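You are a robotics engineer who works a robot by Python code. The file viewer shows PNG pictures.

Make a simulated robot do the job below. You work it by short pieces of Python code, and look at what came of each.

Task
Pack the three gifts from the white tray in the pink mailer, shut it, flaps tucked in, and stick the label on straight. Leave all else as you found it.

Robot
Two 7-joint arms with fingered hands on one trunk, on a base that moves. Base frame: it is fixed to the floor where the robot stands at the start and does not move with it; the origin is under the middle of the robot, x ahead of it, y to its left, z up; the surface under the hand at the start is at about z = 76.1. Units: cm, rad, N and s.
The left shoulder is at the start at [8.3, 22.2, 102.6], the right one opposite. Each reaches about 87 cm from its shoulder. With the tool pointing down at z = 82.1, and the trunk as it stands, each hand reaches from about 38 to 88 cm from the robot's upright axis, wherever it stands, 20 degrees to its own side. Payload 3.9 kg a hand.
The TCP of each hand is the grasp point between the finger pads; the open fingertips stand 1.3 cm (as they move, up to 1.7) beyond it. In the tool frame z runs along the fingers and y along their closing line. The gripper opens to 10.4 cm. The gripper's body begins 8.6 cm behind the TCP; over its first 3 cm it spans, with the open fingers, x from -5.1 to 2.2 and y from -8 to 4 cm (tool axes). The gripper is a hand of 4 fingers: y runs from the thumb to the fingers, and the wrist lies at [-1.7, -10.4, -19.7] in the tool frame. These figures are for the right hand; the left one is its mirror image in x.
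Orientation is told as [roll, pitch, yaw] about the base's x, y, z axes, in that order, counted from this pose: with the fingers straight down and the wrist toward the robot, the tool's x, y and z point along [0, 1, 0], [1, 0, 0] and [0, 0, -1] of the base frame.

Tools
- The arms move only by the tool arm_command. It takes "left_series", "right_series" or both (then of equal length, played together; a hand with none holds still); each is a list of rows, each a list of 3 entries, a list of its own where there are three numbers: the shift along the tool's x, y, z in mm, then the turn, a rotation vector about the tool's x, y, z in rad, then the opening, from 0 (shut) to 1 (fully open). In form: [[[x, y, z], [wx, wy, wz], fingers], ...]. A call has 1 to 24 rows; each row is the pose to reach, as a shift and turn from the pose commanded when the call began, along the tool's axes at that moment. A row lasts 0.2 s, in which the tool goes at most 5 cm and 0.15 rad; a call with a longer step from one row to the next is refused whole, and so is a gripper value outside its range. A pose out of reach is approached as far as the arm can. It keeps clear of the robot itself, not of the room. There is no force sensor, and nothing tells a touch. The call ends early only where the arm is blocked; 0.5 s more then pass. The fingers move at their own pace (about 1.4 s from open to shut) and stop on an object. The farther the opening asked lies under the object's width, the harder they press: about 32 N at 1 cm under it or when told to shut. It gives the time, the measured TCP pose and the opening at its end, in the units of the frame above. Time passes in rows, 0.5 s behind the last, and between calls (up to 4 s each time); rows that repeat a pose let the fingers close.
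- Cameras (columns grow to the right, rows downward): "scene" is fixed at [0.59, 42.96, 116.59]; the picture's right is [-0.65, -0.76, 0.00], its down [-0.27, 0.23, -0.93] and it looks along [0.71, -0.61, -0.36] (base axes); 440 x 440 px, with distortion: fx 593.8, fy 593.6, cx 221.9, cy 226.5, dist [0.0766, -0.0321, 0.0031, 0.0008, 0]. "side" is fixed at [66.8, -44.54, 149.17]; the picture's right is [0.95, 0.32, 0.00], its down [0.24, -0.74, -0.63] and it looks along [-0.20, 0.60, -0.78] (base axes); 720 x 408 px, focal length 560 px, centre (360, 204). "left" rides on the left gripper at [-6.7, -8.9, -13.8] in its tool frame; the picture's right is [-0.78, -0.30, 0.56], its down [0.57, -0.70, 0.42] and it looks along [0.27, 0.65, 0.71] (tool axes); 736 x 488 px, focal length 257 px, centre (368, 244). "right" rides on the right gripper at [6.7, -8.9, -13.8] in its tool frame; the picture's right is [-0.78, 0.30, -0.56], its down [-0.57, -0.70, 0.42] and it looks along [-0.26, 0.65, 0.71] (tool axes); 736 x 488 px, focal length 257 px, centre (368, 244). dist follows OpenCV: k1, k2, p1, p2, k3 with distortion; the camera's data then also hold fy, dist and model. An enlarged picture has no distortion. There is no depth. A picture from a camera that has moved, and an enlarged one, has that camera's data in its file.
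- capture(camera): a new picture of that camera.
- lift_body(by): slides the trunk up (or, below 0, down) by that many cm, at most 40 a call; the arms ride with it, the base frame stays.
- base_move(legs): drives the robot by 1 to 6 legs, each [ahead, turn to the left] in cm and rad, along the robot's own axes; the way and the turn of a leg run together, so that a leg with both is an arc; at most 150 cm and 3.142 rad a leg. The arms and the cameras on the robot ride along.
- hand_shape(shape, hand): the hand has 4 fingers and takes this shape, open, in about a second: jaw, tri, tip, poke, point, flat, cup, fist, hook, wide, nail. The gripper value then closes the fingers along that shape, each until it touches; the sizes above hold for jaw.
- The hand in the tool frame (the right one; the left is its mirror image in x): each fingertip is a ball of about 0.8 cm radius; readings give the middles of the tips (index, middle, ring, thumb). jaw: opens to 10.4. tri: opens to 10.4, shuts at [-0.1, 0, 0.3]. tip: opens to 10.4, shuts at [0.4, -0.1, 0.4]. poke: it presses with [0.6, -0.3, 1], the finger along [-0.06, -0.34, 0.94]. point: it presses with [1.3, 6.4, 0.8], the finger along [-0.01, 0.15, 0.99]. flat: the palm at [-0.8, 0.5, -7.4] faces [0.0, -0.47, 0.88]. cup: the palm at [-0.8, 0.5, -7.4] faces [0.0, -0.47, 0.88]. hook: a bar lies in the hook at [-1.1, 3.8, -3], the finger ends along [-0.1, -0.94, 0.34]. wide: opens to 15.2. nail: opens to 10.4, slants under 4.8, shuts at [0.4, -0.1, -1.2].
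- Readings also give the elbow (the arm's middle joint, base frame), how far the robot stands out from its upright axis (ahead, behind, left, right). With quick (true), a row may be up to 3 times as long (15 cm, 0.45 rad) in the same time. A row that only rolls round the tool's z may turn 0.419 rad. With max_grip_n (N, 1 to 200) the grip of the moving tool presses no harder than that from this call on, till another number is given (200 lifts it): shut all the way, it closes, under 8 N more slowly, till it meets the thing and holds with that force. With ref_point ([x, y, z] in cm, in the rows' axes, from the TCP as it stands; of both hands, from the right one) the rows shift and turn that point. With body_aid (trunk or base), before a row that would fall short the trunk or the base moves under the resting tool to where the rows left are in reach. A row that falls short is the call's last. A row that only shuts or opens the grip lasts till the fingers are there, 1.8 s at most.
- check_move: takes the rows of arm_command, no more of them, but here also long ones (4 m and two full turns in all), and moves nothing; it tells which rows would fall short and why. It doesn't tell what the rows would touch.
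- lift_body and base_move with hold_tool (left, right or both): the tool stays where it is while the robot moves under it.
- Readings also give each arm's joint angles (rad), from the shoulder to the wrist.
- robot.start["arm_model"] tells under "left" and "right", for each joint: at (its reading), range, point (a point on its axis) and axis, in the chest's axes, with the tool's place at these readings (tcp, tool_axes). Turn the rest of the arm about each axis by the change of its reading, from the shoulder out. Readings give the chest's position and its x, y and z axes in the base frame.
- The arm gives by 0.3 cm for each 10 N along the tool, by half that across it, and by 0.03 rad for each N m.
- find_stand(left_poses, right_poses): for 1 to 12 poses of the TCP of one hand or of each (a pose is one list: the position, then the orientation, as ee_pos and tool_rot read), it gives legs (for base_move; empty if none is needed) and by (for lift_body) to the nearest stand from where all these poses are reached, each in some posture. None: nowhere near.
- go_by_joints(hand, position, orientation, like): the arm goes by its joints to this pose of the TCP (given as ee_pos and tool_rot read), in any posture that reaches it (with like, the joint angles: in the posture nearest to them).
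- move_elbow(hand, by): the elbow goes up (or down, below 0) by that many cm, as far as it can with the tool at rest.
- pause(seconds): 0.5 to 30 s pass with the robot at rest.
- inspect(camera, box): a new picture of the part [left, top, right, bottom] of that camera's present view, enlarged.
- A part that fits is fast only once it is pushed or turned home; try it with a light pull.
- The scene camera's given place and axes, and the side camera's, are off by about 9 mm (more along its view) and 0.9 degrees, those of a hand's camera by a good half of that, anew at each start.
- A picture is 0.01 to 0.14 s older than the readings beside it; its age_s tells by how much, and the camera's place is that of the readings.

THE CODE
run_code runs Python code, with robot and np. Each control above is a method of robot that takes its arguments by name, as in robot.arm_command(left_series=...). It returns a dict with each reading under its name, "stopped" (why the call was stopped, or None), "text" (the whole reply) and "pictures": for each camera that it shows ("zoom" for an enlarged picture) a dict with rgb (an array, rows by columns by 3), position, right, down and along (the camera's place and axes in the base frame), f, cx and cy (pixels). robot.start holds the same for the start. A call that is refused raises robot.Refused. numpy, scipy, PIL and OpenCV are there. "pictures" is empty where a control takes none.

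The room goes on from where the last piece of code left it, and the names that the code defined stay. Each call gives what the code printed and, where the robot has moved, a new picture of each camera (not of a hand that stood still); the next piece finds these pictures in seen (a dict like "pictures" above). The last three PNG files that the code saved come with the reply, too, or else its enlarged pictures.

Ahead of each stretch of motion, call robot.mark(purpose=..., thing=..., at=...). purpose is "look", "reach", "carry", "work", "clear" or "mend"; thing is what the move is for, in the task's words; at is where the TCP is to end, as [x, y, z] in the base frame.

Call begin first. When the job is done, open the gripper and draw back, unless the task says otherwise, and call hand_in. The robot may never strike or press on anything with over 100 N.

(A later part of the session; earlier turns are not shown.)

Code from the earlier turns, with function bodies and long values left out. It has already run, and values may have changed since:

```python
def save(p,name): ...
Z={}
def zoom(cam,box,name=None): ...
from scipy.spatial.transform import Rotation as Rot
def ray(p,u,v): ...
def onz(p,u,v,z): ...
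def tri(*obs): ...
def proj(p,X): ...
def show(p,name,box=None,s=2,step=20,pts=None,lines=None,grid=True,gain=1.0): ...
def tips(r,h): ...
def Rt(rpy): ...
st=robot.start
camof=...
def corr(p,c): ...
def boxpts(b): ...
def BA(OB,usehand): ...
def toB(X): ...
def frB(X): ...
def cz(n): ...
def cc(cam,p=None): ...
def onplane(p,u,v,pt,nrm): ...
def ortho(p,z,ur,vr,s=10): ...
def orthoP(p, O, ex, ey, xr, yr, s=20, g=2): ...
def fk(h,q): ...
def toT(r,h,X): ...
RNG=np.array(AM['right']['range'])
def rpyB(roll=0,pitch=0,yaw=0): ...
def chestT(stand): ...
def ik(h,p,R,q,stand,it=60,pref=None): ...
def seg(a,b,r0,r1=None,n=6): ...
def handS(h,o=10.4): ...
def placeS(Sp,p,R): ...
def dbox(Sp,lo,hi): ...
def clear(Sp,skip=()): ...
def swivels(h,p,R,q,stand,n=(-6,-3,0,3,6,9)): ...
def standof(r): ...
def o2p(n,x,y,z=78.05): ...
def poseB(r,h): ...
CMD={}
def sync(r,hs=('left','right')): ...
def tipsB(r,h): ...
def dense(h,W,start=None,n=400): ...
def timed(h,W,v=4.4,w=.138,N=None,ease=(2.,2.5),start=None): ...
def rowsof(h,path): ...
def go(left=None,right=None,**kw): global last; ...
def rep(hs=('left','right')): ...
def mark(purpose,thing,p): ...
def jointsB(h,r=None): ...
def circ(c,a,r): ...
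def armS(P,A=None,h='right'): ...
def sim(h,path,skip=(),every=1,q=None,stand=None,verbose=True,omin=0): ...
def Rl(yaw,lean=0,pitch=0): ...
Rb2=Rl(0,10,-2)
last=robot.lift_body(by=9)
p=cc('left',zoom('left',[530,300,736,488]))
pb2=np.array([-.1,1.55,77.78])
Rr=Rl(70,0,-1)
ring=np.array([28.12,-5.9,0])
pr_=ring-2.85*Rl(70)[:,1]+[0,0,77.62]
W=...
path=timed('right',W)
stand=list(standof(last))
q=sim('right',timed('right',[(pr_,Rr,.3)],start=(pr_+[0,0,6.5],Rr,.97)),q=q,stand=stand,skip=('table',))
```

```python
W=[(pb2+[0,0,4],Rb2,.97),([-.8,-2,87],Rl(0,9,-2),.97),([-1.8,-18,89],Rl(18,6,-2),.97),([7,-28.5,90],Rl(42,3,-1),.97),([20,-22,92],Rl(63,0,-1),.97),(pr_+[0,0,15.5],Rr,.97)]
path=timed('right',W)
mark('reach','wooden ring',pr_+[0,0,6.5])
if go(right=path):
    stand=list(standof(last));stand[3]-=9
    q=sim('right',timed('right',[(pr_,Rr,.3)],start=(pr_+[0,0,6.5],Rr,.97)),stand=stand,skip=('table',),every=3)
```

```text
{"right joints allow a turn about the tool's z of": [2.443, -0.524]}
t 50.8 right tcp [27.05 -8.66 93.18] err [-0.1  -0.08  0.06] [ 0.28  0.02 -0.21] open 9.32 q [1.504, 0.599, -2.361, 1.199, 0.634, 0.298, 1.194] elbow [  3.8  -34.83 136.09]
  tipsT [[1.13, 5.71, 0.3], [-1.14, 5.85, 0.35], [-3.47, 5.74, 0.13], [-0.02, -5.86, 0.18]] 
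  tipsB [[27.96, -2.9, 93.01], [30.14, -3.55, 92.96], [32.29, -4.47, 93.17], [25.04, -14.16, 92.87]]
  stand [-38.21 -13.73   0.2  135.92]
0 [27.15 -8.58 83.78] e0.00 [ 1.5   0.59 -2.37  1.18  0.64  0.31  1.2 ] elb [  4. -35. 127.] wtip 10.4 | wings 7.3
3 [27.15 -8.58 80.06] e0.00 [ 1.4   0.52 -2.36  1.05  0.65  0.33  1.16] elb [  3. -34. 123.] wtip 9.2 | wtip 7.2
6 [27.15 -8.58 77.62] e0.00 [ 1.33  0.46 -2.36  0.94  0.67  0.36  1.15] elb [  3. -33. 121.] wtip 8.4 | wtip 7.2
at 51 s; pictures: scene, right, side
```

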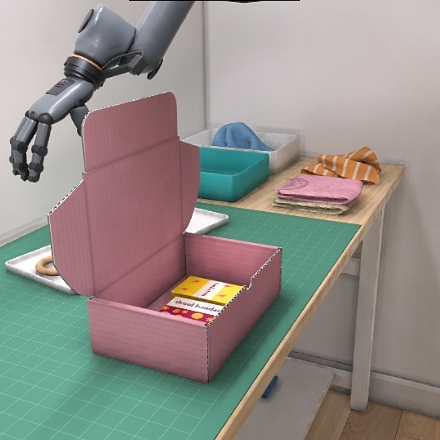

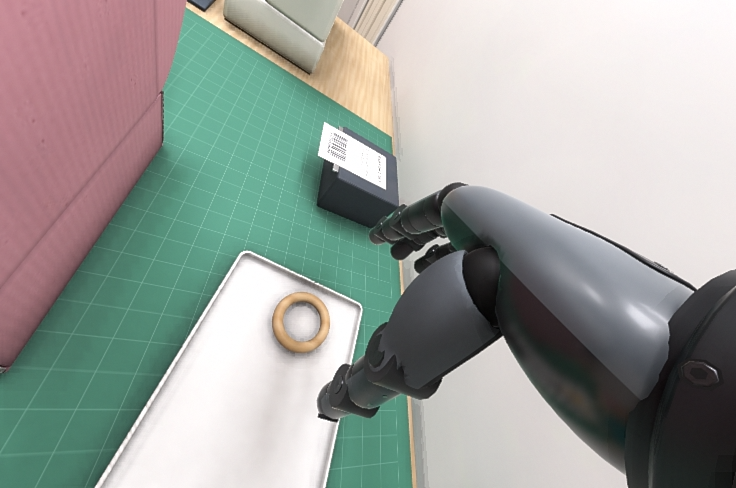

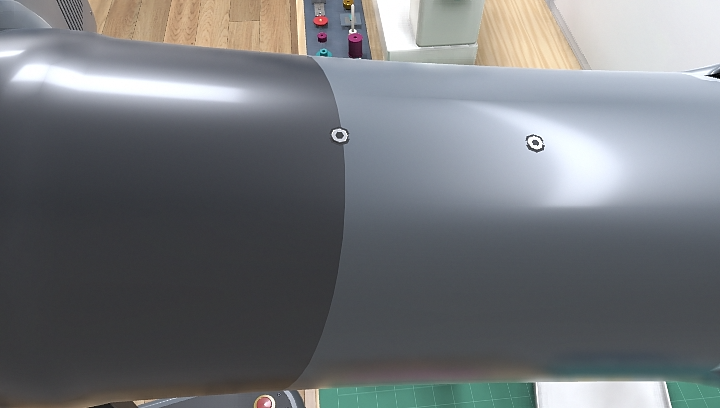

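```python
zoom('right',[290,100,420,240],'rl3');camof['rl3']='right';show(Z['rl3'],'a.png',s=1.5,step=50)
zoom('left',[410,220,530,320],'ll3');camof['ll3']='left';show(Z['ll3'],'b.png',s=1.5,step=50)
last=robot.lift_body(by=-9)
for h in CMD: CMD[h][0]=CMD[h][0]+[0,0,-9]
last=robot.hand_shape(shape='tri',hand='right');CMD['right'][2]=1.0
rep(['right'])
p=cc('right',zoom('right',[200,160,440,440]));ortho(p,76.98,(21,35),(-14,2),50).save('c.png')
```

```text
t 57.0 right tcp [27.03 -8.43 84.04] err [-0.11  0.15 -0.08] [ 0.24 -0.09 -0.21] open 10.14 q [1.499, 0.593, -2.365, 1.194, 0.656, 0.297, 1.173] elbow [  3.89 -34.97 126.99]
  tipsT [[1.3, 5.84, 0.29], [-1.14, 6.03, 0.36], [-3.01, -0.7, -4.92], [0.02, -5.98, 0.1]] 
  tipsB [[27.83, -2.49, 83.88], [30.19, -3.16, 83.81], [29.58, -10.23, 88.94], [24.95, -14.03, 83.81]]
  stand [-38.26 -13.66   0.2  127.23]
at 57 s; pictures: scene, right, left, side, a.png, b.png, c.png
```

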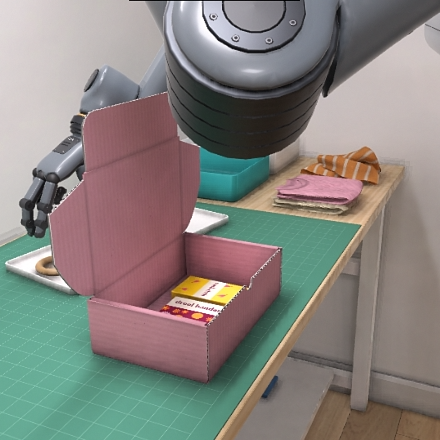

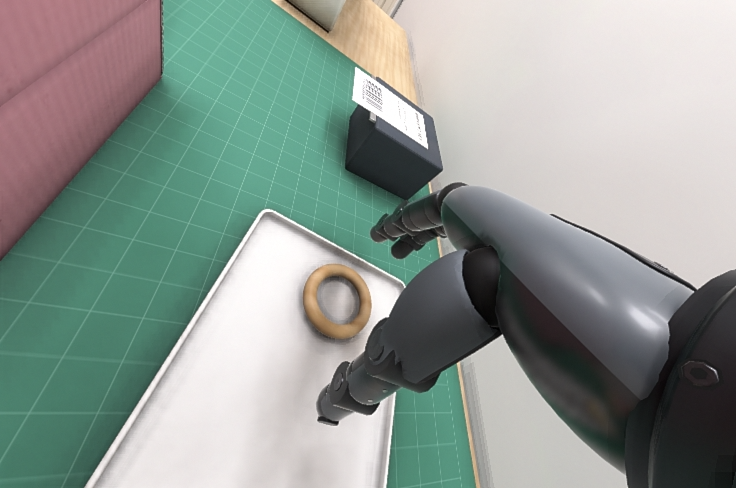

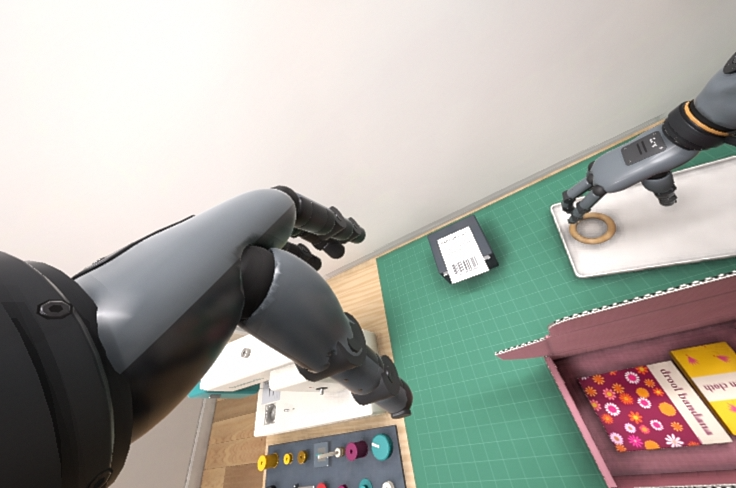

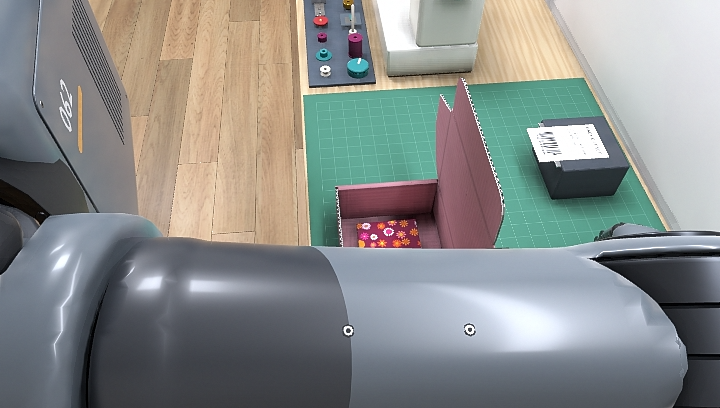

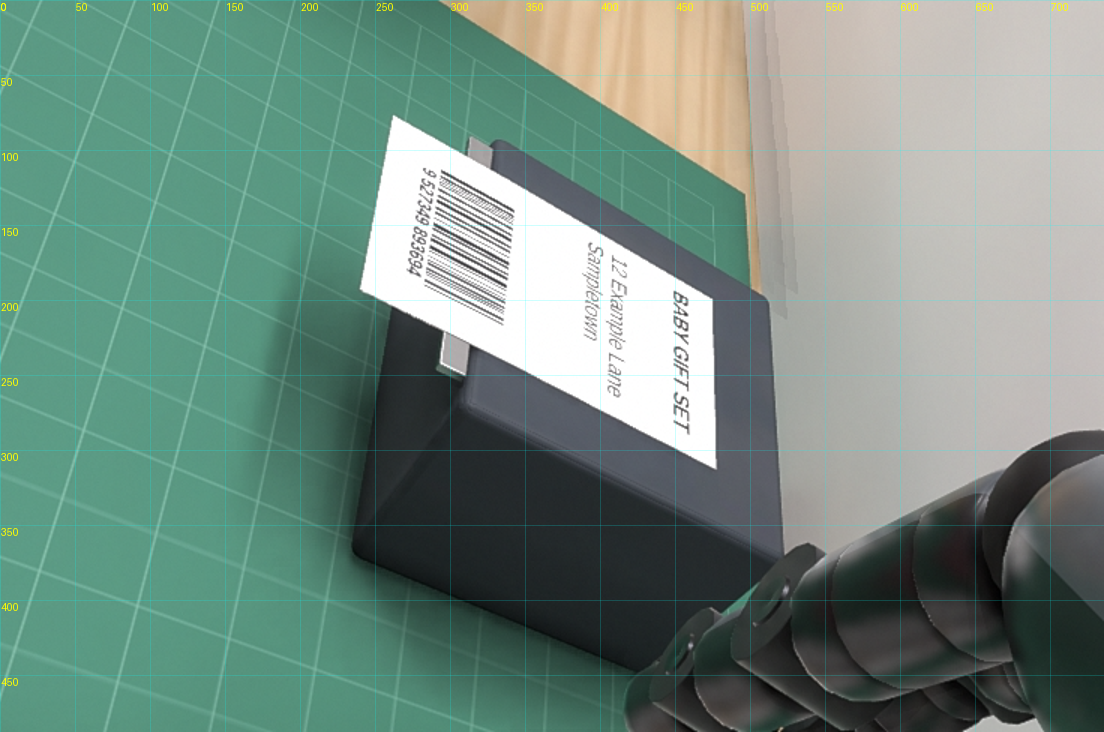

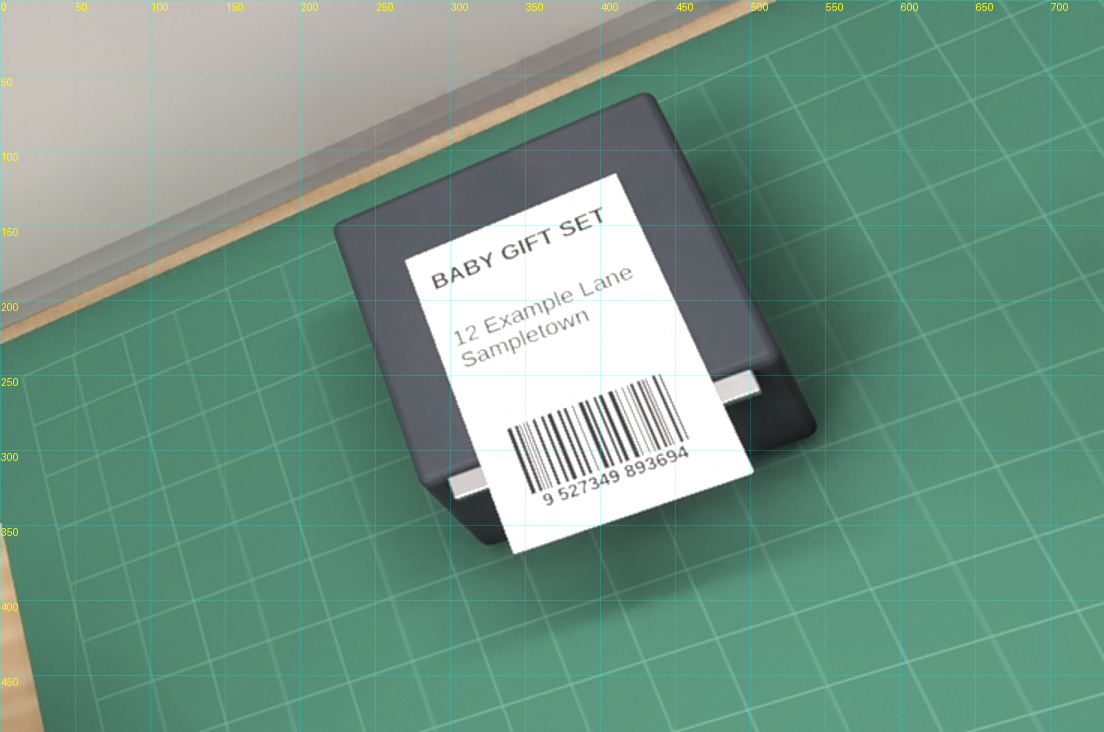

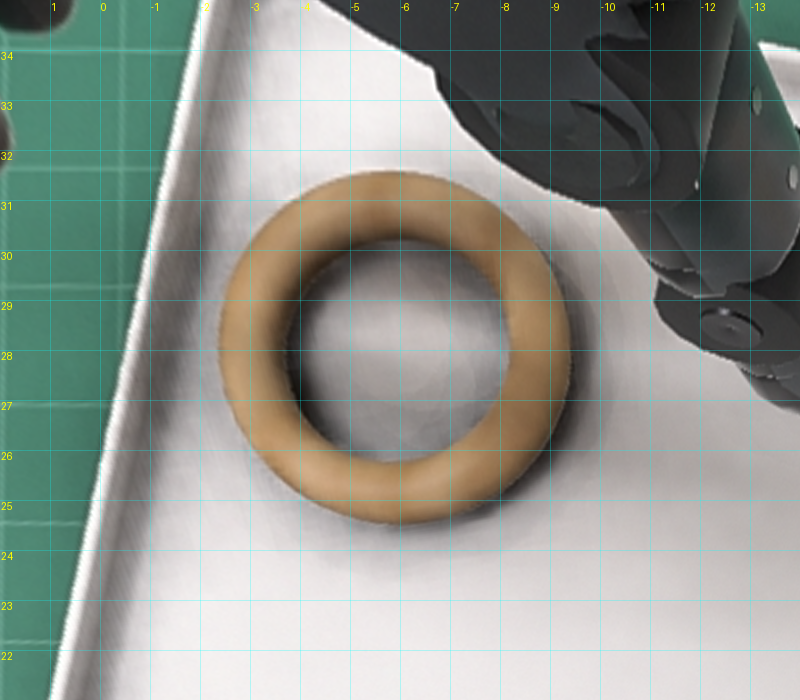

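```python
ring=np.array([28.1,-5.88,0]);pr_=ring-2.69*Rl(70)[:,1]+0.05*Rl(70)[:,0]+[0,0,77.6]
path=timed('right',[(pr_+[0,0,2.6],Rr,.35),(pr_,Rr,.35)],v=1.3,ease=(1,2))
print([(round(p[2],1),round(g,2)) for p,R,g in path])
path+=[(pr_,Rr,.35),(pr_,Rr,0.0)]
mark('reach','wooden ring',pr_);go(right=path,max_grip_n=10)
```

```text
[(np.float64(84.1), 0.93), (np.float64(84.0), 0.8), (np.float64(83.7), 0.67), (np.float64(83.2), 0.54), (np.float64(82.2), 0.41), (np.float64(81.1), 0.36), (np.float64(79.9), 0.35), (np.float64(78.8), 0.35), (np.float64(77.9), 0.35), (np.float64(77.6), 0.35)]
{"right joints allow a turn about the tool's z of": [2.269, -0.349]}
t 61.5 right tcp [27.01 -8.25 77.97] err [-0.12  0.14  0.37] [-0.08  0.03 -0.04] open 0.8 q [1.332, 0.454, -2.372, 0.941, 0.682, 0.354, 1.154] elbow [  2.8  -32.61 120.9 ]
  tipsT [[0.78, 1.04, 0.31], [-1.04, 0.7, 0.46], [-3.02, -0.72, -5.56], [-0.07, -1.8, 0.28]] 
  tipsB [[26.64, -7.01, 77.68], [28.23, -7.95, 77.52], [29.57, -10.05, 83.52], [26.46, -9.96, 77.66]]
  stand [-38.38 -13.7    0.2  127.28]
at 62 s; pictures: scene, right, side
```

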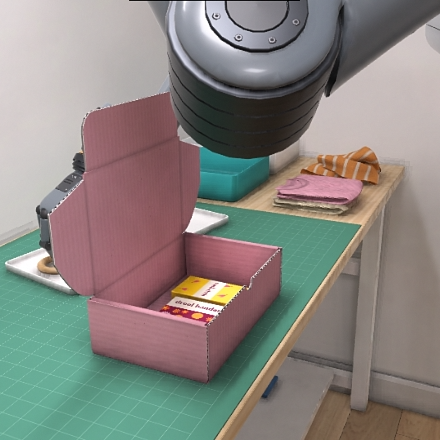

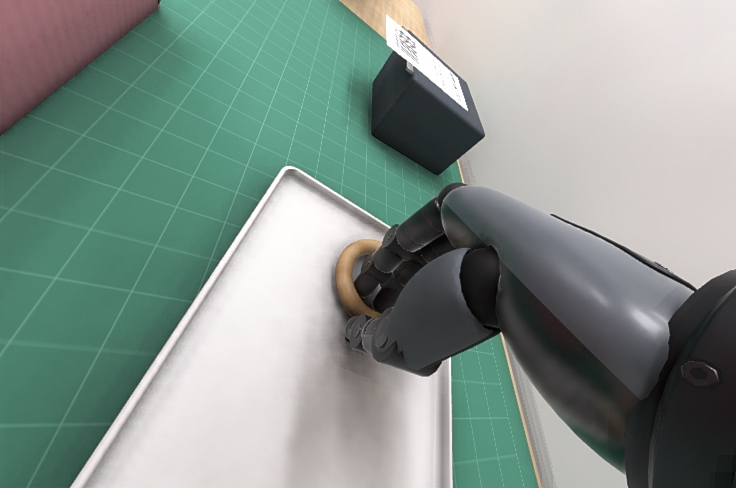

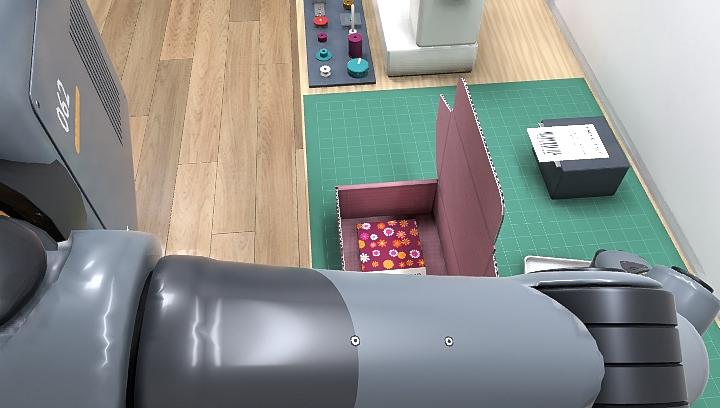

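```python
pr2=np.array([.2,3.3,0])-2.85*Rl(70)[:,1]+[0,0,79.4];print(pr2)
W=[(pr_+[0,-.3,4],Rr,0),([20,-21,86.5],Rr,0),([8,-28,87.5],Rr,0),([-1.3,-20,87.5],Rr,0),([-1.2,-6,87],Rr,0),(pr2+[0,0,3],Rr,0)]
path=timed('right',W);print(len(path))
q=sim('right',path,omin=1.2)
print(robot.check_move(right_series=rowsof('right',path))['text'])
```

```text
[-0.77  0.62 79.4 ]
18
0 [27.13 -8.41 78.69] e0.00 [ 1.35  0.47 -2.37  0.96  0.68  0.35  1.16] elb [  3. -33. 122.] wtip 8.5 | table 1.4
1 [27.11 -8.81 81.93] e0.00 [ 1.44  0.55 -2.37  1.1   0.65  0.32  1.17] elb [  4. -34. 125.] wtip 9.8 | table 4.6
2 [ 25.65 -12.11  84.23] e0.00 [ 1.49  0.72 -2.33  1.31  0.61  0.27  1.11] elb [  3. -38. 128.] wtip 10.3 | wtip 6.2
3 [ 23.66 -15.81  85.39] e0.00 [ 1.5   0.87 -2.31  1.48  0.57  0.23  1.05] elb [  2. -42. 130.] wtip 11.4 | wtip 6.1
4 [ 21.33 -19.42  86.2 ] e0.00 [ 1.5   1.02 -2.3   1.62  0.52  0.2   0.99] elb [  1. -46. 131.] wtip 13.2 | wtip 7.6
5 [ 18.35 -22.55  86.77] e0.01 [ 1.48  1.17 -2.29  1.76  0.47  0.16  0.94] elb [ -1. -50. 132.] wtip 15.1 | wtip 8.9
6 [ 14.9  -25.21  87.15] e0.00 [ 1.46  1.31 -2.29  1.89  0.42  0.12  0.88] elb [ -4. -53. 132.] wtip 16.9 | wtip 7.2
7 [ 11.09 -27.3   87.42] e0.00 [ 1.41  1.45 -2.28  2.02  0.37  0.08  0.83] elb [ -7. -56. 133.] wtip 18.5 | wtip 5.9
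8 [  6.83 -27.84  87.5 ] e0.01 [ 1.29  1.56 -2.2   2.15  0.31  0.01  0.77] elb [-10. -58. 132.] wtip 19.0 | wtip 5.5
9 [  2.96 -25.86  87.5 ] e0.00 [ 1.06  1.6  -1.99  2.27  0.24 -0.12  0.77] elb [-12. -59. 130.] wtip 18.0 | wtip 4.8
10 [ -0.16 -22.82  87.5 ] e0.00 [ 0.88  1.56 -1.83  2.35  0.14 -0.25  0.84] elb [-12. -59. 128.] wtip 16.7 | wtip 3.7
11 [ -1.3  -18.72  87.49] e0.01 [ 0.86  1.44 -1.8   2.37  0.12 -0.38  0.9 ] elb [-10. -58. 126.] wtip 14.5 | wtip 3.6
12 [ -1.28 -14.35  87.41] e0.00 [ 0.9   1.29 -1.78  2.34  0.15 -0.49  0.93] elb [ -7. -56. 123.] wtip 12.2 | wr 2.7
13 [-1.25 -9.99 87.25] e0.00 [ 0.93  1.14 -1.76  2.29  0.19 -0.59  0.97] elb [ -4. -52. 121.] lid 9.4 | wr 2.5
14 [-1.19 -5.63 86.95] e0.00 [ 0.96  0.98 -1.74  2.21  0.24 -0.66  0.99] elb [ -2. -49. 119.] lid 7.0 | lid 3.5
15 [-0.99 -1.88 84.84] e0.00 [ 0.95  0.83 -1.73  2.08  0.24 -0.68  1.01] elb [ -1. -45. 117.] lid 5.8 | lid 3.3
16 [-0.83  0.01 83.02] e0.00 [ 0.94  0.74 -1.73  1.99  0.23 -0.68  1.02] elb [ -1. -43. 115.] lid 5.6 | lid 3.1
17 [-0.77  0.62 82.4 ] e0.00 [ 0.93  0.71 -1.73  1.96  0.23 -0.67  1.02] elb [ -1. -43. 115.] lid 5.6 | lid 3.1
every row is in reach
right fingertips at the last pose, as now bent (base frame): [[56.0, 0.0, 82.1], [57.9, -0.1, 82.0], [59.9, -1.5, 88.0], [57.0, -2.7, 82.1]]
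at 62 s; pictures: scene, side
```

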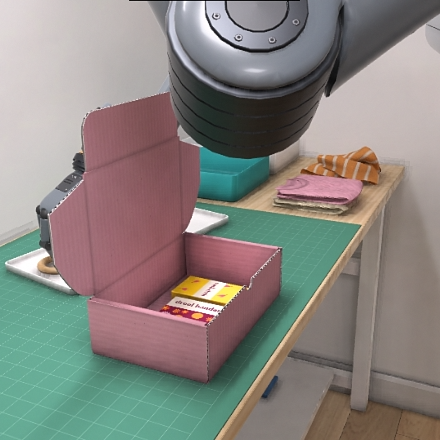

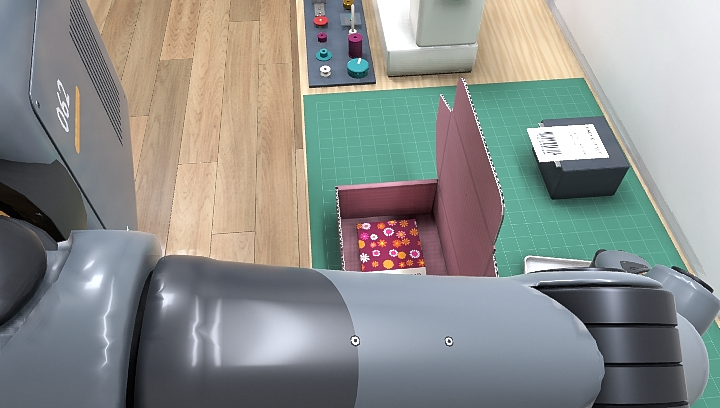

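```python
mark('carry','wooden ring',pr2)
go(right=timed('right',[(pr_+[0,-.3,4],Rr,0)],v=2,ease=(1.5,1)))
p=zoom('right',[280,180,460,400])
```

```text
{"right joints allow a turn about the tool's z of": [2.443, -0.524]}
t 62.8 right tcp [27.   -8.58 81.7 ] err [-0.13  0.11  0.1 ] [ 0.25  0.09 -0.26] open 0.68 q [1.429, 0.555, -2.347, 1.112, 0.648, 0.309, 1.162] elbow [  3.55 -34.59 124.48]
  tipsT [[0.79, 0.98, 0.4], [-1.04, 0.7, 0.46], [-3.0, -0.46, -6.35], [-0.01, -1.73, 0.28]] 
  tipsB [[26.6, -7.38, 81.32], [28.22, -8.28, 81.25], [29.63, -10.18, 88.03], [26.42, -10.2, 81.38]]
  stand [-38.21 -13.73   0.2  127.3 ]
at 63 s; pictures: scene, right, side, 070_zoom.png
```

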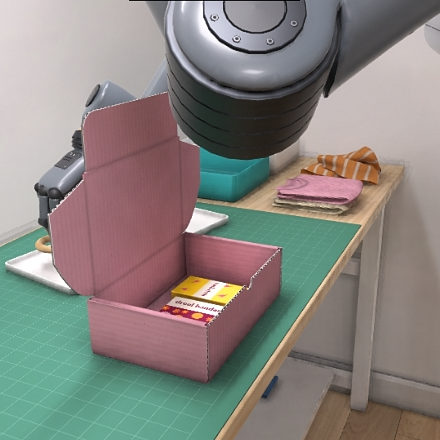

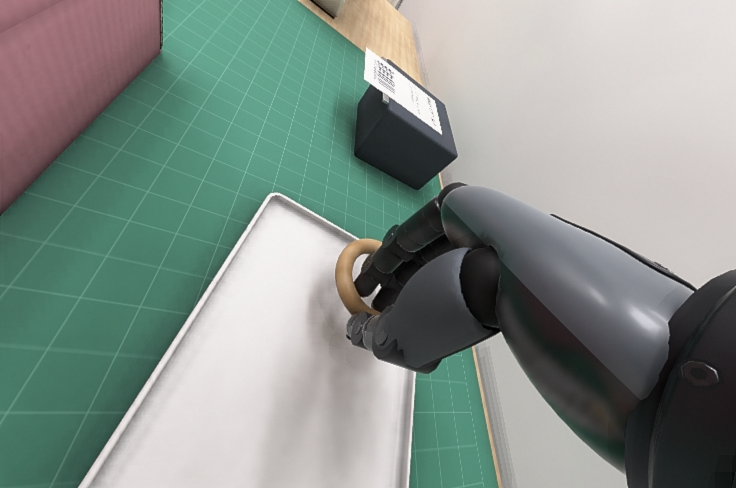

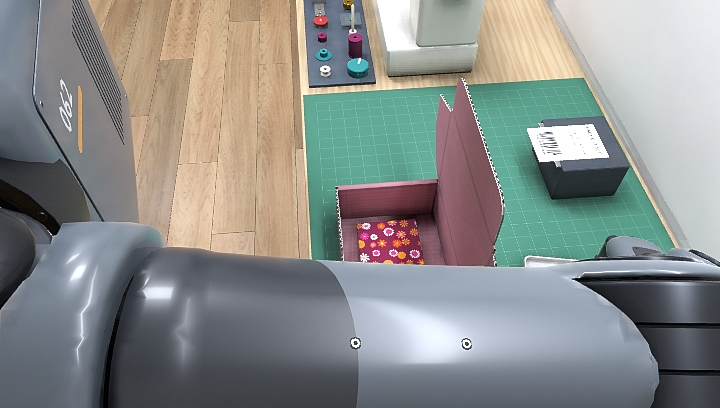

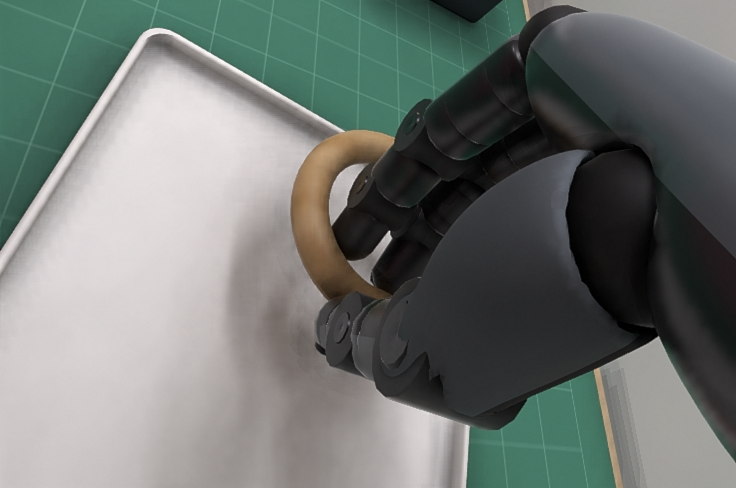

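```python
pr2=np.array([.2,3.3,0])-2.5*Rl(70)[:,1]+[0,0,79.4]
W=[([20,-21,86.5],Rr,0),([8,-28,87.5],Rr,0),([-1.3,-20,87.5],Rr,0),([-1.2,-6,87],Rr,0),(pr2+[0,0,3],Rr,0),(pr2,Rr,0)]
path=timed('right',W,v=4.0,ease=(2,4))+[(pr2,Rr,0),(pr2,Rr,.27)];print(len(path))
go(right=path)
```

```text
23
{"right joints allow a turn about the tool's z of": [2.094, -2.618]}
t 68.6 right tcp [-0.82  1.16 79.48] err [-0.16  0.21  0.08] [-0.05  0.26  0.31] open 2.97 q [0.929, 0.661, -1.775, 1.866, 0.173, -0.618, 1.08] elbow [ -1.42 -41.32 113.44]
  tipsT [[0.97, 2.14, 0.39], [-1.08, 2.19, 0.39], [-3.04, -0.68, -5.51], [0.02, -2.29, 0.27]] 
  tipsB [[-1.01, 3.51, 79.13], [0.94, 2.87, 79.12], [1.81, -0.59, 84.97], [-1.61, -0.98, 79.18]]
  stand [-38.22 -13.56   0.2  126.85]
at 69 s; pictures: scene, right, side
```

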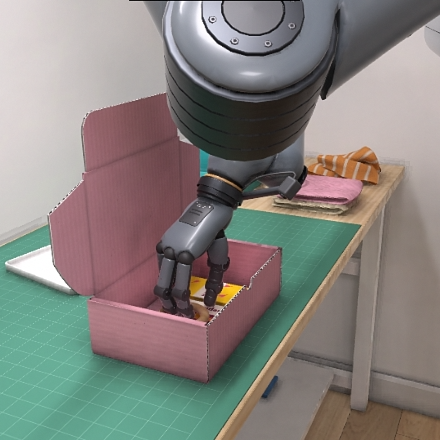

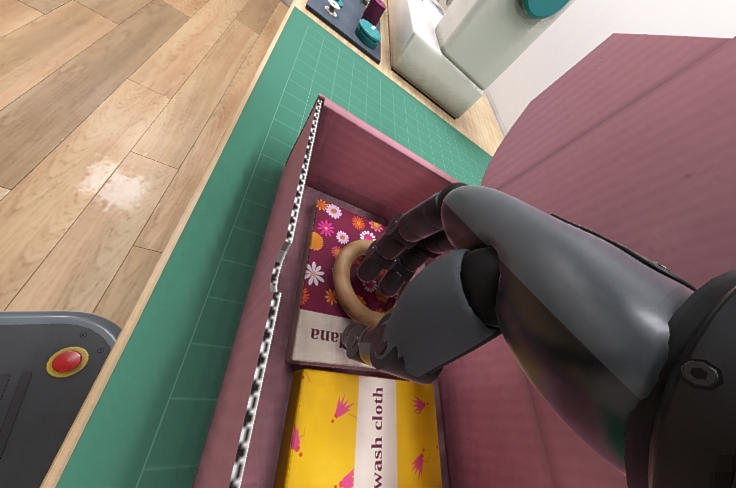

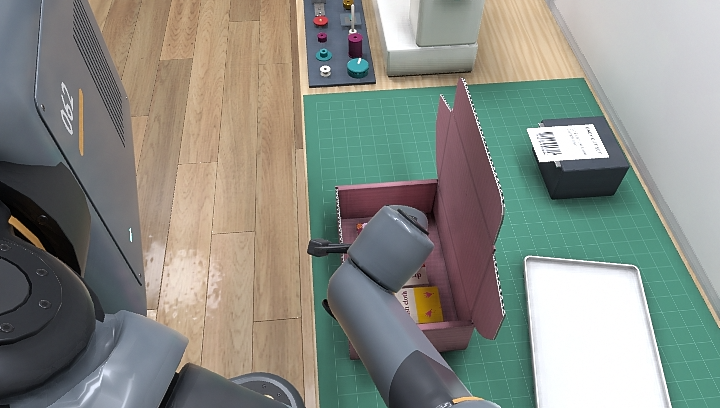

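```python
HU,HZ,LL,WV=7.87,83.55,15.45,11.25
def lidpt(phi,s,v,d=0):   # s along lid, d along outer normal
    a=np.radians(phi);return np.array([HU-s*np.sin(a)+d*np.cos(a),v,HZ+s*np.cos(a)+d*np.sin(a)])
def wingpt(phi,al,s,w,side,off=0):
    a=np.radians(al);return lidpt(phi,s,side*(WV+w*np.cos(a)+off*np.sin(a)),-w*np.sin(a)+off*np.cos(a))
def tuckpt(phi,be,r,v,off=0):
    a=np.radians(be);return lidpt(phi,LL+r*np.cos(a)+off*np.sin(a),v,-r*np.sin(a)+off*np.cos(a))
def lidlines(phi,aL,aR,be):
    L=[[lidpt(phi,s,v) for s,v in[(0,-WV),(LL,-WV),(LL,WV),(0,WV),(0,-WV)]]]
    for al,sd in((aL,1),(aR,-1)): L.append([wingpt(phi,al,s,w,sd) for w,s in[(0,.3),(1.3,.6),(3.2,1.9),(4.7,3.9),(6.4,6.7),(6.4,12.5),(0,14.8)]])
    L.append([tuckpt(phi,be,r,v) for r,v in[(0,10.85),(4.8,10.85),(6.2,10.1),(6.8,8.6),(6.8,-8.6),(6.2,-10.1),(4.8,-10.85),(0,-10.85)]])
    L.append([[-8.03,12.48,83.55],[8.03,12.48,83.55],[8.03,-12.48,83.55],[-8.03,-12.48,83.55],[-8.03,12.48,83.55]])
    return [frB(np.array(l)) for l in L]
def Rp(t,yaw=0): return Rl(yaw,0,-t)     # tilt t: fingers swing from down to forward
def slerp_path(h,poses,q,stand,name):
    print(name)
    cur=poses[0]
    for nx in poses[1:]:
        pa=timed(h,[nx],start=cur);worst=0;lim=9
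        for p,R,g in pa:
            q,e,P=ik(h,p,R,q,stand,60);worst=max(worst,e);lim=min(lim,np.minimum(q-RNG[:,0],RNG[:,1]-q).min())
        t,Rc_=chestT(stand)
        print('   ',np.round(nx[0],1),'e%.2f lim%.2f'%(worst,lim),q,'elb',P[3].round(0),'wrist in chest',((P[5]-t)@Rc_).round(0));cur=nx
    return q
Rsup=np.array([[0,-1,0],[0,0,-1],[1,0,0]],float).T
def Rsupp(t): return Rot.from_euler('y',t,degrees=True).as_matrix()@Rsup
for back,dz in[(0,0),(10,-5),(12,-10)]:
    s0=standof(last);stand=(s0[0]-back*np.cos(s0[2]),s0[1]-back*np.sin(s0[2]),s0[2],s0[3]+dz);off=np.array([stand[0]-s0[0],stand[1]-s0[1],dz]);print('==',np.round(stand,2))
    A=lambda *a:np.array(a,float)
    slerp_path('right',[(CMD['right'][0]+off,CMD['right'][1],.3),(A(0,-18,90),Rl(30,30),.6),(A(5,-17,88.5),Rl(0,55),.6),(A(-.6,-9,88.5),Rl(0,55),.6),(A(7.85,-2,103.3),Rp(0),.3),(A(3.8,-2,100.5),Rp(70),0),(A(3,-2,97),Rp(0),1),(A(-5.4,-2,88.4),Rp(35),.5),(A(-6,-2,85.5),Rp(0),.2)],np.array(last['right_joint angles']),stand,'R')
    slerp_path('left',[(CMD['left'][0]+off,CMD['left'][1],1),(A(5,17,88.5),Rl(0,-55),.6),(A(-.6,9,88.5),Rl(0,-55),.6),(A(5,25,95),Rl(0,-110,0)@Rot.from_euler('x',0).as_matrix(),.6),(A(26,18,83.4),Rsupp(0),.3),(A(-5,0,88),Rsupp(20),0)],np.array(last['left_joint angles']),stand,'L')
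```

```text
== [-38.22 -13.56   0.2  126.85]
R
    [  0. -18.  90.] e0.00 lim0.17 [ 0.34  1.51 -1.28  2.34 -0.01 -0.27  1.71] elb [-16. -61. 123.] wrist in chest [ 30. -26. -21.]
    [  5.  -17.   88.5] e0.01 lim0.19 [-0.34  0.95 -0.65  2.08 -0.32 -0.15  2.02] elb [-29. -57. 109.] wrist in chest [ 28. -27. -28.]
    [-0.6 -9.  88.5] e0.00 lim0.38 [-0.37  0.73 -0.8   2.13 -0.49 -0.34  1.95] elb [-32. -53. 105.] wrist in chest [ 24. -18. -28.]
    [  7.8  -2.  103.3] e0.01 lim0.03 [ 0.76  0.39 -1.03  2.12  0.24 -1.98  1.48] elb [ -4. -35. 108.] wrist in chest [37.  3. -4.]
    [  3.8  -2.  100.5] e0.00 lim0.00 [ 0.69  0.34 -1.72  1.69 -1.12 -2.    1.81] elb [ -7. -35. 105.] wrist in chest [ 22.   6. -29.]
    [ 3. -2. 97.] e0.00 lim0.01 [ 0.48  0.28 -1.11  2.1  -0.1  -1.94  1.4 ] elb [-11. -35. 102.] wrist in chest [ 32.   4. -10.]
    [-5.4 -2.  88.4] e0.01 lim0.08 [ 0.41  0.29 -1.72  1.78 -0.82 -1.92  1.86] elb [-14. -36. 101.] wrist in chest [ 15.   7. -28.]
    [-6.  -2.  85.5] e0.00 lim0.10 [ 0.32  0.33 -1.42  1.99 -0.3  -1.78  1.65] elb [-16. -38. 100.] wrist in chest [ 23.   5. -22.]
L
    [ 5.  17.  88.5] e0.01 lim0.02 [-0.08  0.28  0.2   1.81  1.3  -1.33 -0.02] elb [-37.  18.  99.] wrist in chest [ 42.  40. -28.]
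    [-0.6  9.  88.5] e0.00 lim0.42 [-0.33  0.16  0.07  2.1   1.17 -1.26  0.03] elb [-44.  13.  99.] wrist in chest [ 34.  33. -28.]
    [ 5. 25. 95.] e0.00 lim0.31 [ 0.2   0.31  0.54  1.08  2.   -1.7   0.09] elb [-29.  21. 101.] wrist in chest [ 43.  49. -40.]
    [26.  18.  83.4] e0.01 lim0.03 [ 0.28 -0.37  0.31  1.34  0.01 -0.65  2.61] elb [-24.   2. 101.] wrist in chest [ 50.  20. -33.]
    [-5.  0. 88.] e0.01 lim0.01 [-1.11 -0.35 -0.86  2.21 -0.66 -0.87  3.  ] elb [-53. -10. 111.] wrist in chest [ 20.   8. -22.]
== [-48.02 -15.53   0.2  121.85]
R
    [  0. -18.  90.] e0.00 lim0.25 [ 0.92  1.49 -1.55  2.26  0.59 -0.26  1.43] elb [-19. -60. 122.] wrist in chest [ 40. -26. -16.]
    [  5.  -17.   88.5] e0.01 lim0.26 [ 0.06  1.06 -0.77  2.03  0.04 -0.26  1.98] elb [-28. -59. 106.] wrist in chest [ 38. -27. -23.]
    [-0.6 -9.  88.5] e0.00 lim0.40 [ 0.03  0.83 -0.85  2.12 -0.15 -0.49  1.96] elb [-30. -55. 101.] wrist in chest [ 34. -18. -23.]
    [  7.8  -2.  103.3] e0.00 lim0.25 [ 1.15  0.55 -1.08  1.88  0.64 -1.76  1.54] elb [ -7. -37. 114.] wrist in chest [47.  3.  1.]
    [  3.8  -2.  100.5] e0.00 lim0.00 [ 1.09  0.41 -1.8   1.7  -0.68 -2.    1.99] elb [ -9. -35. 110.] wrist in chest [ 32.   6. -24.]
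    [ 3. -2. 97.] e0.00 lim0.01 [ 0.95  0.48 -1.12  1.96  0.43 -1.8   1.58] elb [-10. -38. 108.] wrist in chest [42.  4. -5.]
    [-5.4 -2.  88.4] e0.01 lim0.06 [ 0.87  0.36 -1.75  1.88 -0.36 -1.95  2.  ] elb [-13. -36. 104.] wrist in chest [ 25.   7. -23.]
    [-6.  -2.  85.5] e0.00 lim0.07 [ 0.78  0.44 -1.41  1.99  0.18 -1.75  1.8 ] elb [-14. -38. 103.] wrist in chest [ 33.   5. -17.]
L
    [ 5.  17.  88.5] e0.01 lim0.02 [ 0.24  0.34  0.19  1.57  1.28 -1.34  0.07] elb [-37.  19.  96.] wrist in chest [ 52.  40. -23.]
    [-0.6  9.  88.5] e0.00 lim0.59 [-0.    0.23  0.08  1.92  1.15 -1.3   0.19] elb [-44.  15.  94.] wrist in chest [ 44.  33. -23.]
    [ 5. 25. 95.] e0.00 lim0.32 [ 0.55  0.41  0.57  0.71  1.88 -1.68  0.06] elb [-30.  22. 102.] wrist in chest [ 53.  49. -35.]
    [26.  18.  83.4] e0.01 lim0.13 [ 0.69 -0.27  0.52  0.97 -0.08 -0.63  2.68] elb [-25.   3. 101.] wrist in chest [ 60.  20. -28.]
    [-5.  0. 88.] e2.39 lim0.00 [-0.6  -0.4  -0.67  2.19 -0.52 -1.24  2.99] elb [-54.  -8.  99.] wrist in chest [ 30.  10. -18.]
== [-49.98 -15.93   0.2  116.85]
R
    [  0. -18.  90.] e0.00 lim0.20 [ 1.17  1.54 -1.64  2.31  0.91 -0.29  1.26] elb [-21. -60. 121.] wrist in chest [ 42. -26. -11.]
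    [  5.  -17.   88.5] e0.00 lim0.21 [ 0.22  1.2  -0.83  2.1   0.09 -0.3   2.12] elb [-27. -60. 105.] wrist in chest [ 40. -27. -18.]
    [-0.6 -9.  88.5] e0.00 lim0.32 [ 0.22  0.98 -0.92  2.2  -0.07 -0.56  2.11] elb [-27. -57. 100.] wrist in chest [ 36. -18. -18.]
    [  7.8  -2.  103.3] e0.01 lim0.25 [ 1.37  0.64 -1.15  1.83  0.87 -1.69  1.58] elb [ -8. -38. 116.] wrist in chest [49.  3.  6.]
    [  3.8  -2.  100.5] e0.00 lim0.03 [ 1.18  0.47 -1.75  1.77 -0.61 -1.97  1.94] elb [-10. -35. 108.] wrist in chest [ 34.   6. -19.]
    [ 3. -2. 97.] e0.00 lim0.04 [ 1.05  0.48 -1.04  1.93  0.53 -1.84  1.54] elb [-11. -37. 106.] wrist in chest [44.  4. -0.]
    [-5.4 -2.  88.4] e0.01 lim0.03 [ 0.97  0.4  -1.68  1.97 -0.26 -1.98  1.95] elb [-13. -36. 102.] wrist in chest [ 27.   7. -18.]
    [-6.  -2.  85.5] e0.00 lim0.04 [ 0.86  0.45 -1.32  2.03  0.29 -1.81  1.75] elb [-14. -38. 100.] wrist in chest [ 35.   5. -12.]
L
    [ 5.  17.  88.5] e0.01 lim0.02 [ 0.33  0.35  0.21  1.59  1.26 -1.4   0.16] elb [-37.  19.  92.] wrist in chest [ 54.  40. -18.]
    [-0.6  9.  88.5] e0.00 lim0.56 [ 0.09  0.24  0.11  1.96  1.14 -1.36  0.3 ] elb [-43.  15.  89.] wrist in chest [ 46.  33. -18.]
    [ 5. 25. 95.] e0.00 lim0.37 [ 0.56  0.38  0.61  0.88  1.85 -1.64  0.21] elb [-32.  21.  96.] wrist in chest [ 55.  49. -30.]
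    [26.  18.  83.4] e0.01 lim0.13 [ 0.76 -0.26  0.53  1.   -0.12 -0.72  2.73] elb [-25.   3.  97.] wrist in chest [ 62.  20. -23.]
    [-5.  0. 88.] e4.22 lim0.01 [-0.42 -0.36 -0.63  2.26 -0.47 -1.44  3.  ] elb [-53.  -6.  91.] wrist in chest [ 32.  11. -13.]
at 69 s; pictures: none, as the robot has not moved
```

```python
for back,dz in[(0,0),(10,-5),(10,0)]:
    s0=standof(last);stand=(s0[0]-back*np.cos(s0[2]),s0[1]-back*np.sin(s0[2]),s0[2],s0[3]+dz);off=np.array([stand[0]-s0[0],stand[1]-s0[1],dz]);print('==',np.round(stand,2))
    slerp_path('right',[(CMD['right'][0]+off,CMD['right'][1],.3),(A(0,-18,90),Rl(30,30),.6),(A(5,-17,88.5),Rl(0,55),.6),(A(-.6,-9,88.5),Rl(0,55),.6),(A(0,-20,90),Rl(0,45),.6),(A(4,0,85),Rl(60,0,0),0),(A(-4,0,85),Rl(60,0,0),0)],np.array(last['right_joint angles']),stand,'R')
    slerp_path('left',[(CMD['left'][0]+off,CMD['left'][1],1),(A(5,17,88.5),Rl(0,-55),.6),(A(-.6,9,88.5),Rl(0,-55),.6),(A(7.85,1,103.3),Rp(0),.3),(A(3.8,1,100.5),Rp(70),0),(A(3,1,97),Rp(0),1),(A(-5.4,1,88.4),Rp(35),.5),(A(-6,1,85.5),Rp(0),.2),(A(26,18,83.4),Rp(55,-20),.3),(A(-4,0,87),Rp(65,-20),0)],np.array(last['left_joint angles']),stand,'L')
```

```text
== [-38.22 -13.56   0.2  126.85]
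R
    [  0. -18.  90.] e0.00 lim0.17 [ 0.34  1.51 -1.28  2.34 -0.01 -0.27  1.71] elb [-16. -61. 123.] wrist in chest [ 30. -26. -21.]
    [  5.  -17.   88.5] e0.01 lim0.19 [-0.34  0.95 -0.65  2.08 -0.32 -0.15  2.02] elb [-29. -57. 109.] wrist in chest [ 28. -27. -28.]
    [-0.6 -9.  88.5] e0.00 lim0.38 [-0.37  0.73 -0.8   2.13 -0.49 -0.34  1.95] elb [-32. -53. 105.] wrist in chest [ 24. -18. -28.]
    [  0. -20.  90.] e0.00 lim0.21 [-0.53  1.11 -0.59  2.3  -0.38 -0.32  1.99] elb [-31. -60. 114.] wrist in chest [ 23. -27. -24.]
    [ 4.  0. 85.] e0.01 lim0.21 [ 0.9   0.75 -1.58  1.98  0.34 -0.8   1.01] elb [ -2. -43. 114.] wrist in chest [ 38.  -4. -22.]
    [-4.  0. 85.] e0.00 lim0.39 [ 0.8   0.72 -1.63  2.12  0.14 -0.96  1.11] elb [ -3. -44. 112.] wrist in chest [ 31.  -2. -22.]
L
    [ 5.  17.  88.5] e0.01 lim0.02 [-0.08  0.28  0.2   1.81  1.3  -1.33 -0.02] elb [-37.  18.  99.] wrist in chest [ 42.  40. -28.]
    [-0.6  9.  88.5] e0.00 lim0.42 [-0.33  0.16  0.07  2.1   1.17 -1.26  0.03] elb [-44.  13.  99.] wrist in chest [ 34.  33. -28.]
    [  7.8   1.  103.3] e0.01 lim0.16 [ 0.31  0.23 -0.62  2.25  0.04 -1.79  0.59] elb [-25.  16. 100.] wrist in chest [38.  9. -4.]
    [  3.8   1.  100.5] e0.01 lim0.13 [-0.3   0.62 -0.71  2.   -2.06 -0.74  2.29] elb [-45.  23. 103.] wrist in chest [ 23.  12. -29.]
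    [ 3.  1. 97.] e0.00 lim0.14 [-0.02  0.18 -0.69  2.31 -0.19 -1.61  0.47] elb [-35.  13.  98.] wrist in chest [ 33.  10. -10.]
    [-5.4  1.  88.4] e0.01 lim0.15 [-0.84  0.31 -0.54  2.11 -1.78 -0.19  1.72] elb [-58.  10. 107.] wrist in chest [ 16.  13. -28.]
    [-6.   1.  85.5] e0.00 lim0.23 [-0.44  0.37 -0.81  2.28 -0.39 -1.16  0.58] elb [-48.  15. 101.] wrist in chest [ 25.  12. -22.]
    [26.  18.  83.4] e0.01 lim0.24 [ 0.37  0.42 -0.61  0.87  0.15  0.63  0.44] elb [-24.  22. 103.] wrist in chest [ 51.  31. -41.]
    [-4.  0. 87.] e0.01 lim0.49 [-0.66  0.33 -0.6   1.83 -0.12  0.68  0.05] elb [-54.  13. 104.] wrist in chest [ 18.  20. -41.]
== [-48.02 -15.53   0.2  121.85]
R
    [  0. -18.  90.] e0.00 lim0.25 [ 0.92  1.49 -1.55  2.26  0.59 -0.26  1.43] elb [-19. -60. 122.] wrist in chest [ 40. -26. -16.]
    [  5.  -17.   88.5] e0.01 lim0.26 [ 0.06  1.06 -0.77  2.03  0.04 -0.26  1.98] elb [-28. -59. 106.] wrist in chest [ 38. -27. -23.]
    [-0.6 -9.  88.5] e0.00 lim0.40 [ 0.03  0.83 -0.85  2.12 -0.15 -0.49  1.96] elb [-30. -55. 101.] wrist in chest [ 34. -18. -23.]
    [  0. -20.  90.] e0.00 lim0.23 [-0.07  1.25 -0.71  2.28  0.01 -0.44  1.97] elb [-31. -62. 111.] wrist in chest [ 33. -27. -19.]
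    [ 4.  0. 85.] e0.00 lim0.24 [ 1.18  0.73 -1.59  1.8   0.72 -0.67  0.85] elb [ -8. -42. 116.] wrist in chest [ 48.  -4. -17.]
    [-4.  0. 85.] e0.00 lim0.50 [ 1.08  0.76 -1.59  2.02  0.5  -0.82  1.03] elb [ -9. -44. 114.] wrist in chest [ 41.  -2. -17.]
L
    [ 5.  17.  88.5] e0.01 lim0.02 [ 0.24  0.34  0.19  1.57  1.28 -1.34  0.07] elb [-37.  19.  96.] wrist in chest [ 52.  40. -23.]
    [-0.6  9.  88.5] e0.00 lim0.59 [-0.    0.23  0.08  1.92  1.15 -1.3   0.19] elb [-44.  15.  94.] wrist in chest [ 44.  33. -23.]
    [  7.8   1.  103.3] e0.01 lim0.27 [ 0.66  0.34 -0.53  1.97  0.33 -1.73  0.65] elb [-26.  18. 102.] wrist in chest [48.  9.  1.]
    [  3.8   1.  100.5] e0.01 lim0.30 [-0.11  0.44 -0.54  1.92 -1.91 -0.48  2.16] elb [-49.  18.  95.] wrist in chest [ 33.  12. -24.]
    [ 3.  1. 97.] e0.01 lim0.29 [ 0.4   0.3  -0.57  2.1   0.15 -1.67  0.6 ] elb [-33.  16.  97.] wrist in chest [43. 10. -5.]
    [-5.4  1.  88.4] e0.00 lim0.25 [-0.38  0.44 -0.71  2.15 -0.89 -0.59  1.05] elb [-57.  16.  96.] wrist in chest [ 26.  13. -23.]
    [-6.   1.  85.5] e0.01 lim0.26 [-0.    0.44 -0.74  2.22 -0.07 -1.38  0.67] elb [-46.  19.  95.] wrist in chest [ 35.  12. -17.]
    [26.  18.  83.4] e1.00 lim0.14 [ 0.95  0.27 -2.    0.18  1.51  0.91  0.53] elb [-22.  14. 105.] wrist in chest [ 61.  31. -35.]
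    [-4.  0. 87.] e0.00 lim0.07 [-0.54 -0.19 -0.18  1.71 -1.05  0.78  0.79] elb [-56.  -1.  96.] wrist in chest [ 28.  20. -36.]
== [-48.02 -15.53   0.2  126.85]
R
    [  0. -18.  90.] e0.00 lim0.38 [ 0.76  1.37 -1.49  2.13  0.43 -0.23  1.47] elb [-19. -59. 123.] wrist in chest [ 40. -26. -21.]
    [  5.  -17.   88.5] e0.01 lim0.39 [ 0.01  0.92 -0.75  1.9   0.07 -0.2   1.82] elb [-30. -57. 108.] wrist in chest [ 38. -27. -28.]
    [-0.6 -9.  88.5] e0.00 lim0.54 [-0.07  0.68 -0.79  1.98 -0.13 -0.39  1.78] elb [-33. -52. 103.] wrist in chest [ 34. -18. -28.]
    [  0. -20.  90.] e0.00 lim0.36 [-0.13  1.07 -0.7   2.16  0.01 -0.4   1.8 ] elb [-33. -60. 111.] wrist in chest [ 33. -27. -24.]
    [ 4.  0. 85.] e0.00 lim0.36 [ 1.08  0.66 -1.61  1.69  0.63 -0.61  0.85] elb [ -9. -41. 117.] wrist in chest [ 48.  -4. -22.]
    [-4.  0. 85.] e0.00 lim0.62 [ 0.97  0.69 -1.6   1.9   0.4  -0.77  1.01] elb [-10. -43. 115.] wrist in chest [ 41.  -2. -22.]
L
    [ 5.  17.  88.5] e0.01 lim0.02 [ 0.25  0.34  0.15  1.43  1.31 -1.27 -0.06] elb [-37.  19. 101.] wrist in chest [ 52.  40. -28.]
    [-0.6  9.  88.5] e0.00 lim0.63 [-0.02  0.23  0.05  1.8   1.18 -1.22  0.07] elb [-44.  15.  99.] wrist in chest [ 44.  33. -28.]
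    [  7.8   1.  103.3] e0.01 lim0.37 [ 0.54  0.28 -0.54  1.93  0.22 -1.63  0.59] elb [-29.  16. 104.] wrist in chest [48.  9. -4.]
    [  3.8   1.  100.5] e0.01 lim0.40 [-0.08  0.48 -0.6   1.79 -2.03 -0.59  2.35] elb [-48.  19. 100.] wrist in chest [ 33.  12. -29.]
    [ 3.  1. 97.] e0.01 lim0.38 [ 0.32  0.34 -0.63  2.05  0.12 -1.53  0.62] elb [-35.  17. 101.] wrist in chest [ 43.  10. -10.]
    [-5.4  1.  88.4] e0.00 lim0.36 [-0.44  0.35 -0.64  1.98 -1.08 -0.42  1.2 ] elb [-58.  13. 101.] wrist in chest [ 26.  13. -28.]
    [-6.   1.  85.5] e0.01 lim0.40 [-0.04  0.46 -0.77  2.1  -0.11 -1.23  0.71] elb [-47.  19. 100.] wrist in chest [ 35.  12. -22.]
    [26.  18.  83.4] e4.62 lim0.29 [ 0.74  0.28 -0.79  0.33  0.31  0.74  0.49] elb [-24.  15. 107.] wrist in chest [ 58.  30. -38.]
    [-4.  0. 87.] e32.63 lim0.14 [ 0.69  0.18 -0.78  0.18  0.22  0.98  0.57] elb [-25.  13. 106.] wrist in chest [ 54.  29. -43.]
at 69 s; pictures: none, as the robot has not moved
```

```python
mark('clear','wooden ring',pr2+[0,0,9])
go(right=timed('right',[(pr2+[0,0,9],Rr,.27)],v=3))
p=cc('left',zoom('left',[530,300,736,488]));ortho(p,77.9,(-10,10),(-14,14),36).save('a.png')
mark('reach','wings of the mailer',pr2+[-9.8,-2,9])
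last=robot.base_move(legs=[[-10,0]]);print(last['stopped'],[k for k in last if k not in st]);sync(last);rep()
```

```text
{"right joints allow a turn about the tool's z of": [1.571, -2.269]}
t 70.2 right tcp [-0.79  0.96 88.34] err [-0.13  0.01 -0.06] [0.05 0.22 0.14] open 2.98 q [1.115, 0.784, -1.754, 2.121, 0.347, -0.726, 1.075] elbow [  1.19 -42.61 119.25]
  tipsT [[0.97, 2.14, 0.39], [-1.08, 2.19, 0.39], [-3.01, -0.74, -5.42], [0.02, -2.29, 0.27]] 
  tipsB [[-0.97, 3.31, 87.99], [0.97, 2.66, 87.98], [1.78, -0.85, 93.73], [-1.58, -1.18, 88.03]]
  stand [-38.26 -13.72   0.2  126.89]
None []
t 71.7 left tcp [ -0.98  18.76 122.35] err [0. 0. 0.] [0. 0. 0.] open 10.38 q [0.677, 0.773, -0.073, 2.224, 0.806, -2.016, 0.696] elbow [-29.77  28.86 113.65]
  tipsT [[-1.22, 5.97, 0.31], [1.19, 6.03, 0.4], [3.46, 6.0, -0.01], [0.05, -5.88, 0.11]] 
  tipsB [[5.12, 18.74, 122.05], [4.7, 21.12, 121.96], [4.22, 23.34, 122.37], [-6.75, 17.65, 122.23]]
t 71.7 right tcp [-10.78  -1.04  88.48] err [0. 0. 0.] [0. 0. 0.] open 2.98 q [1.117, 0.784, -1.752, 2.121, 0.351, -0.726, 1.073] elbow [ -8.86 -44.73 119.54]
  tipsT [[0.97, 2.14, 0.39], [-1.08, 2.19, 0.39], [-3.01, -0.74, -5.42], [0.02, -2.29, 0.27]] 
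  tipsB [[-10.97, 1.31, 88.13], [-9.02, 0.67, 88.12], [-8.21, -2.84, 93.88], [-11.57, -3.18, 88.17]]
  stand [-48.32 -15.72   0.2  126.83]
at 72 s; pictures: scene, right, left, side, a.png
```

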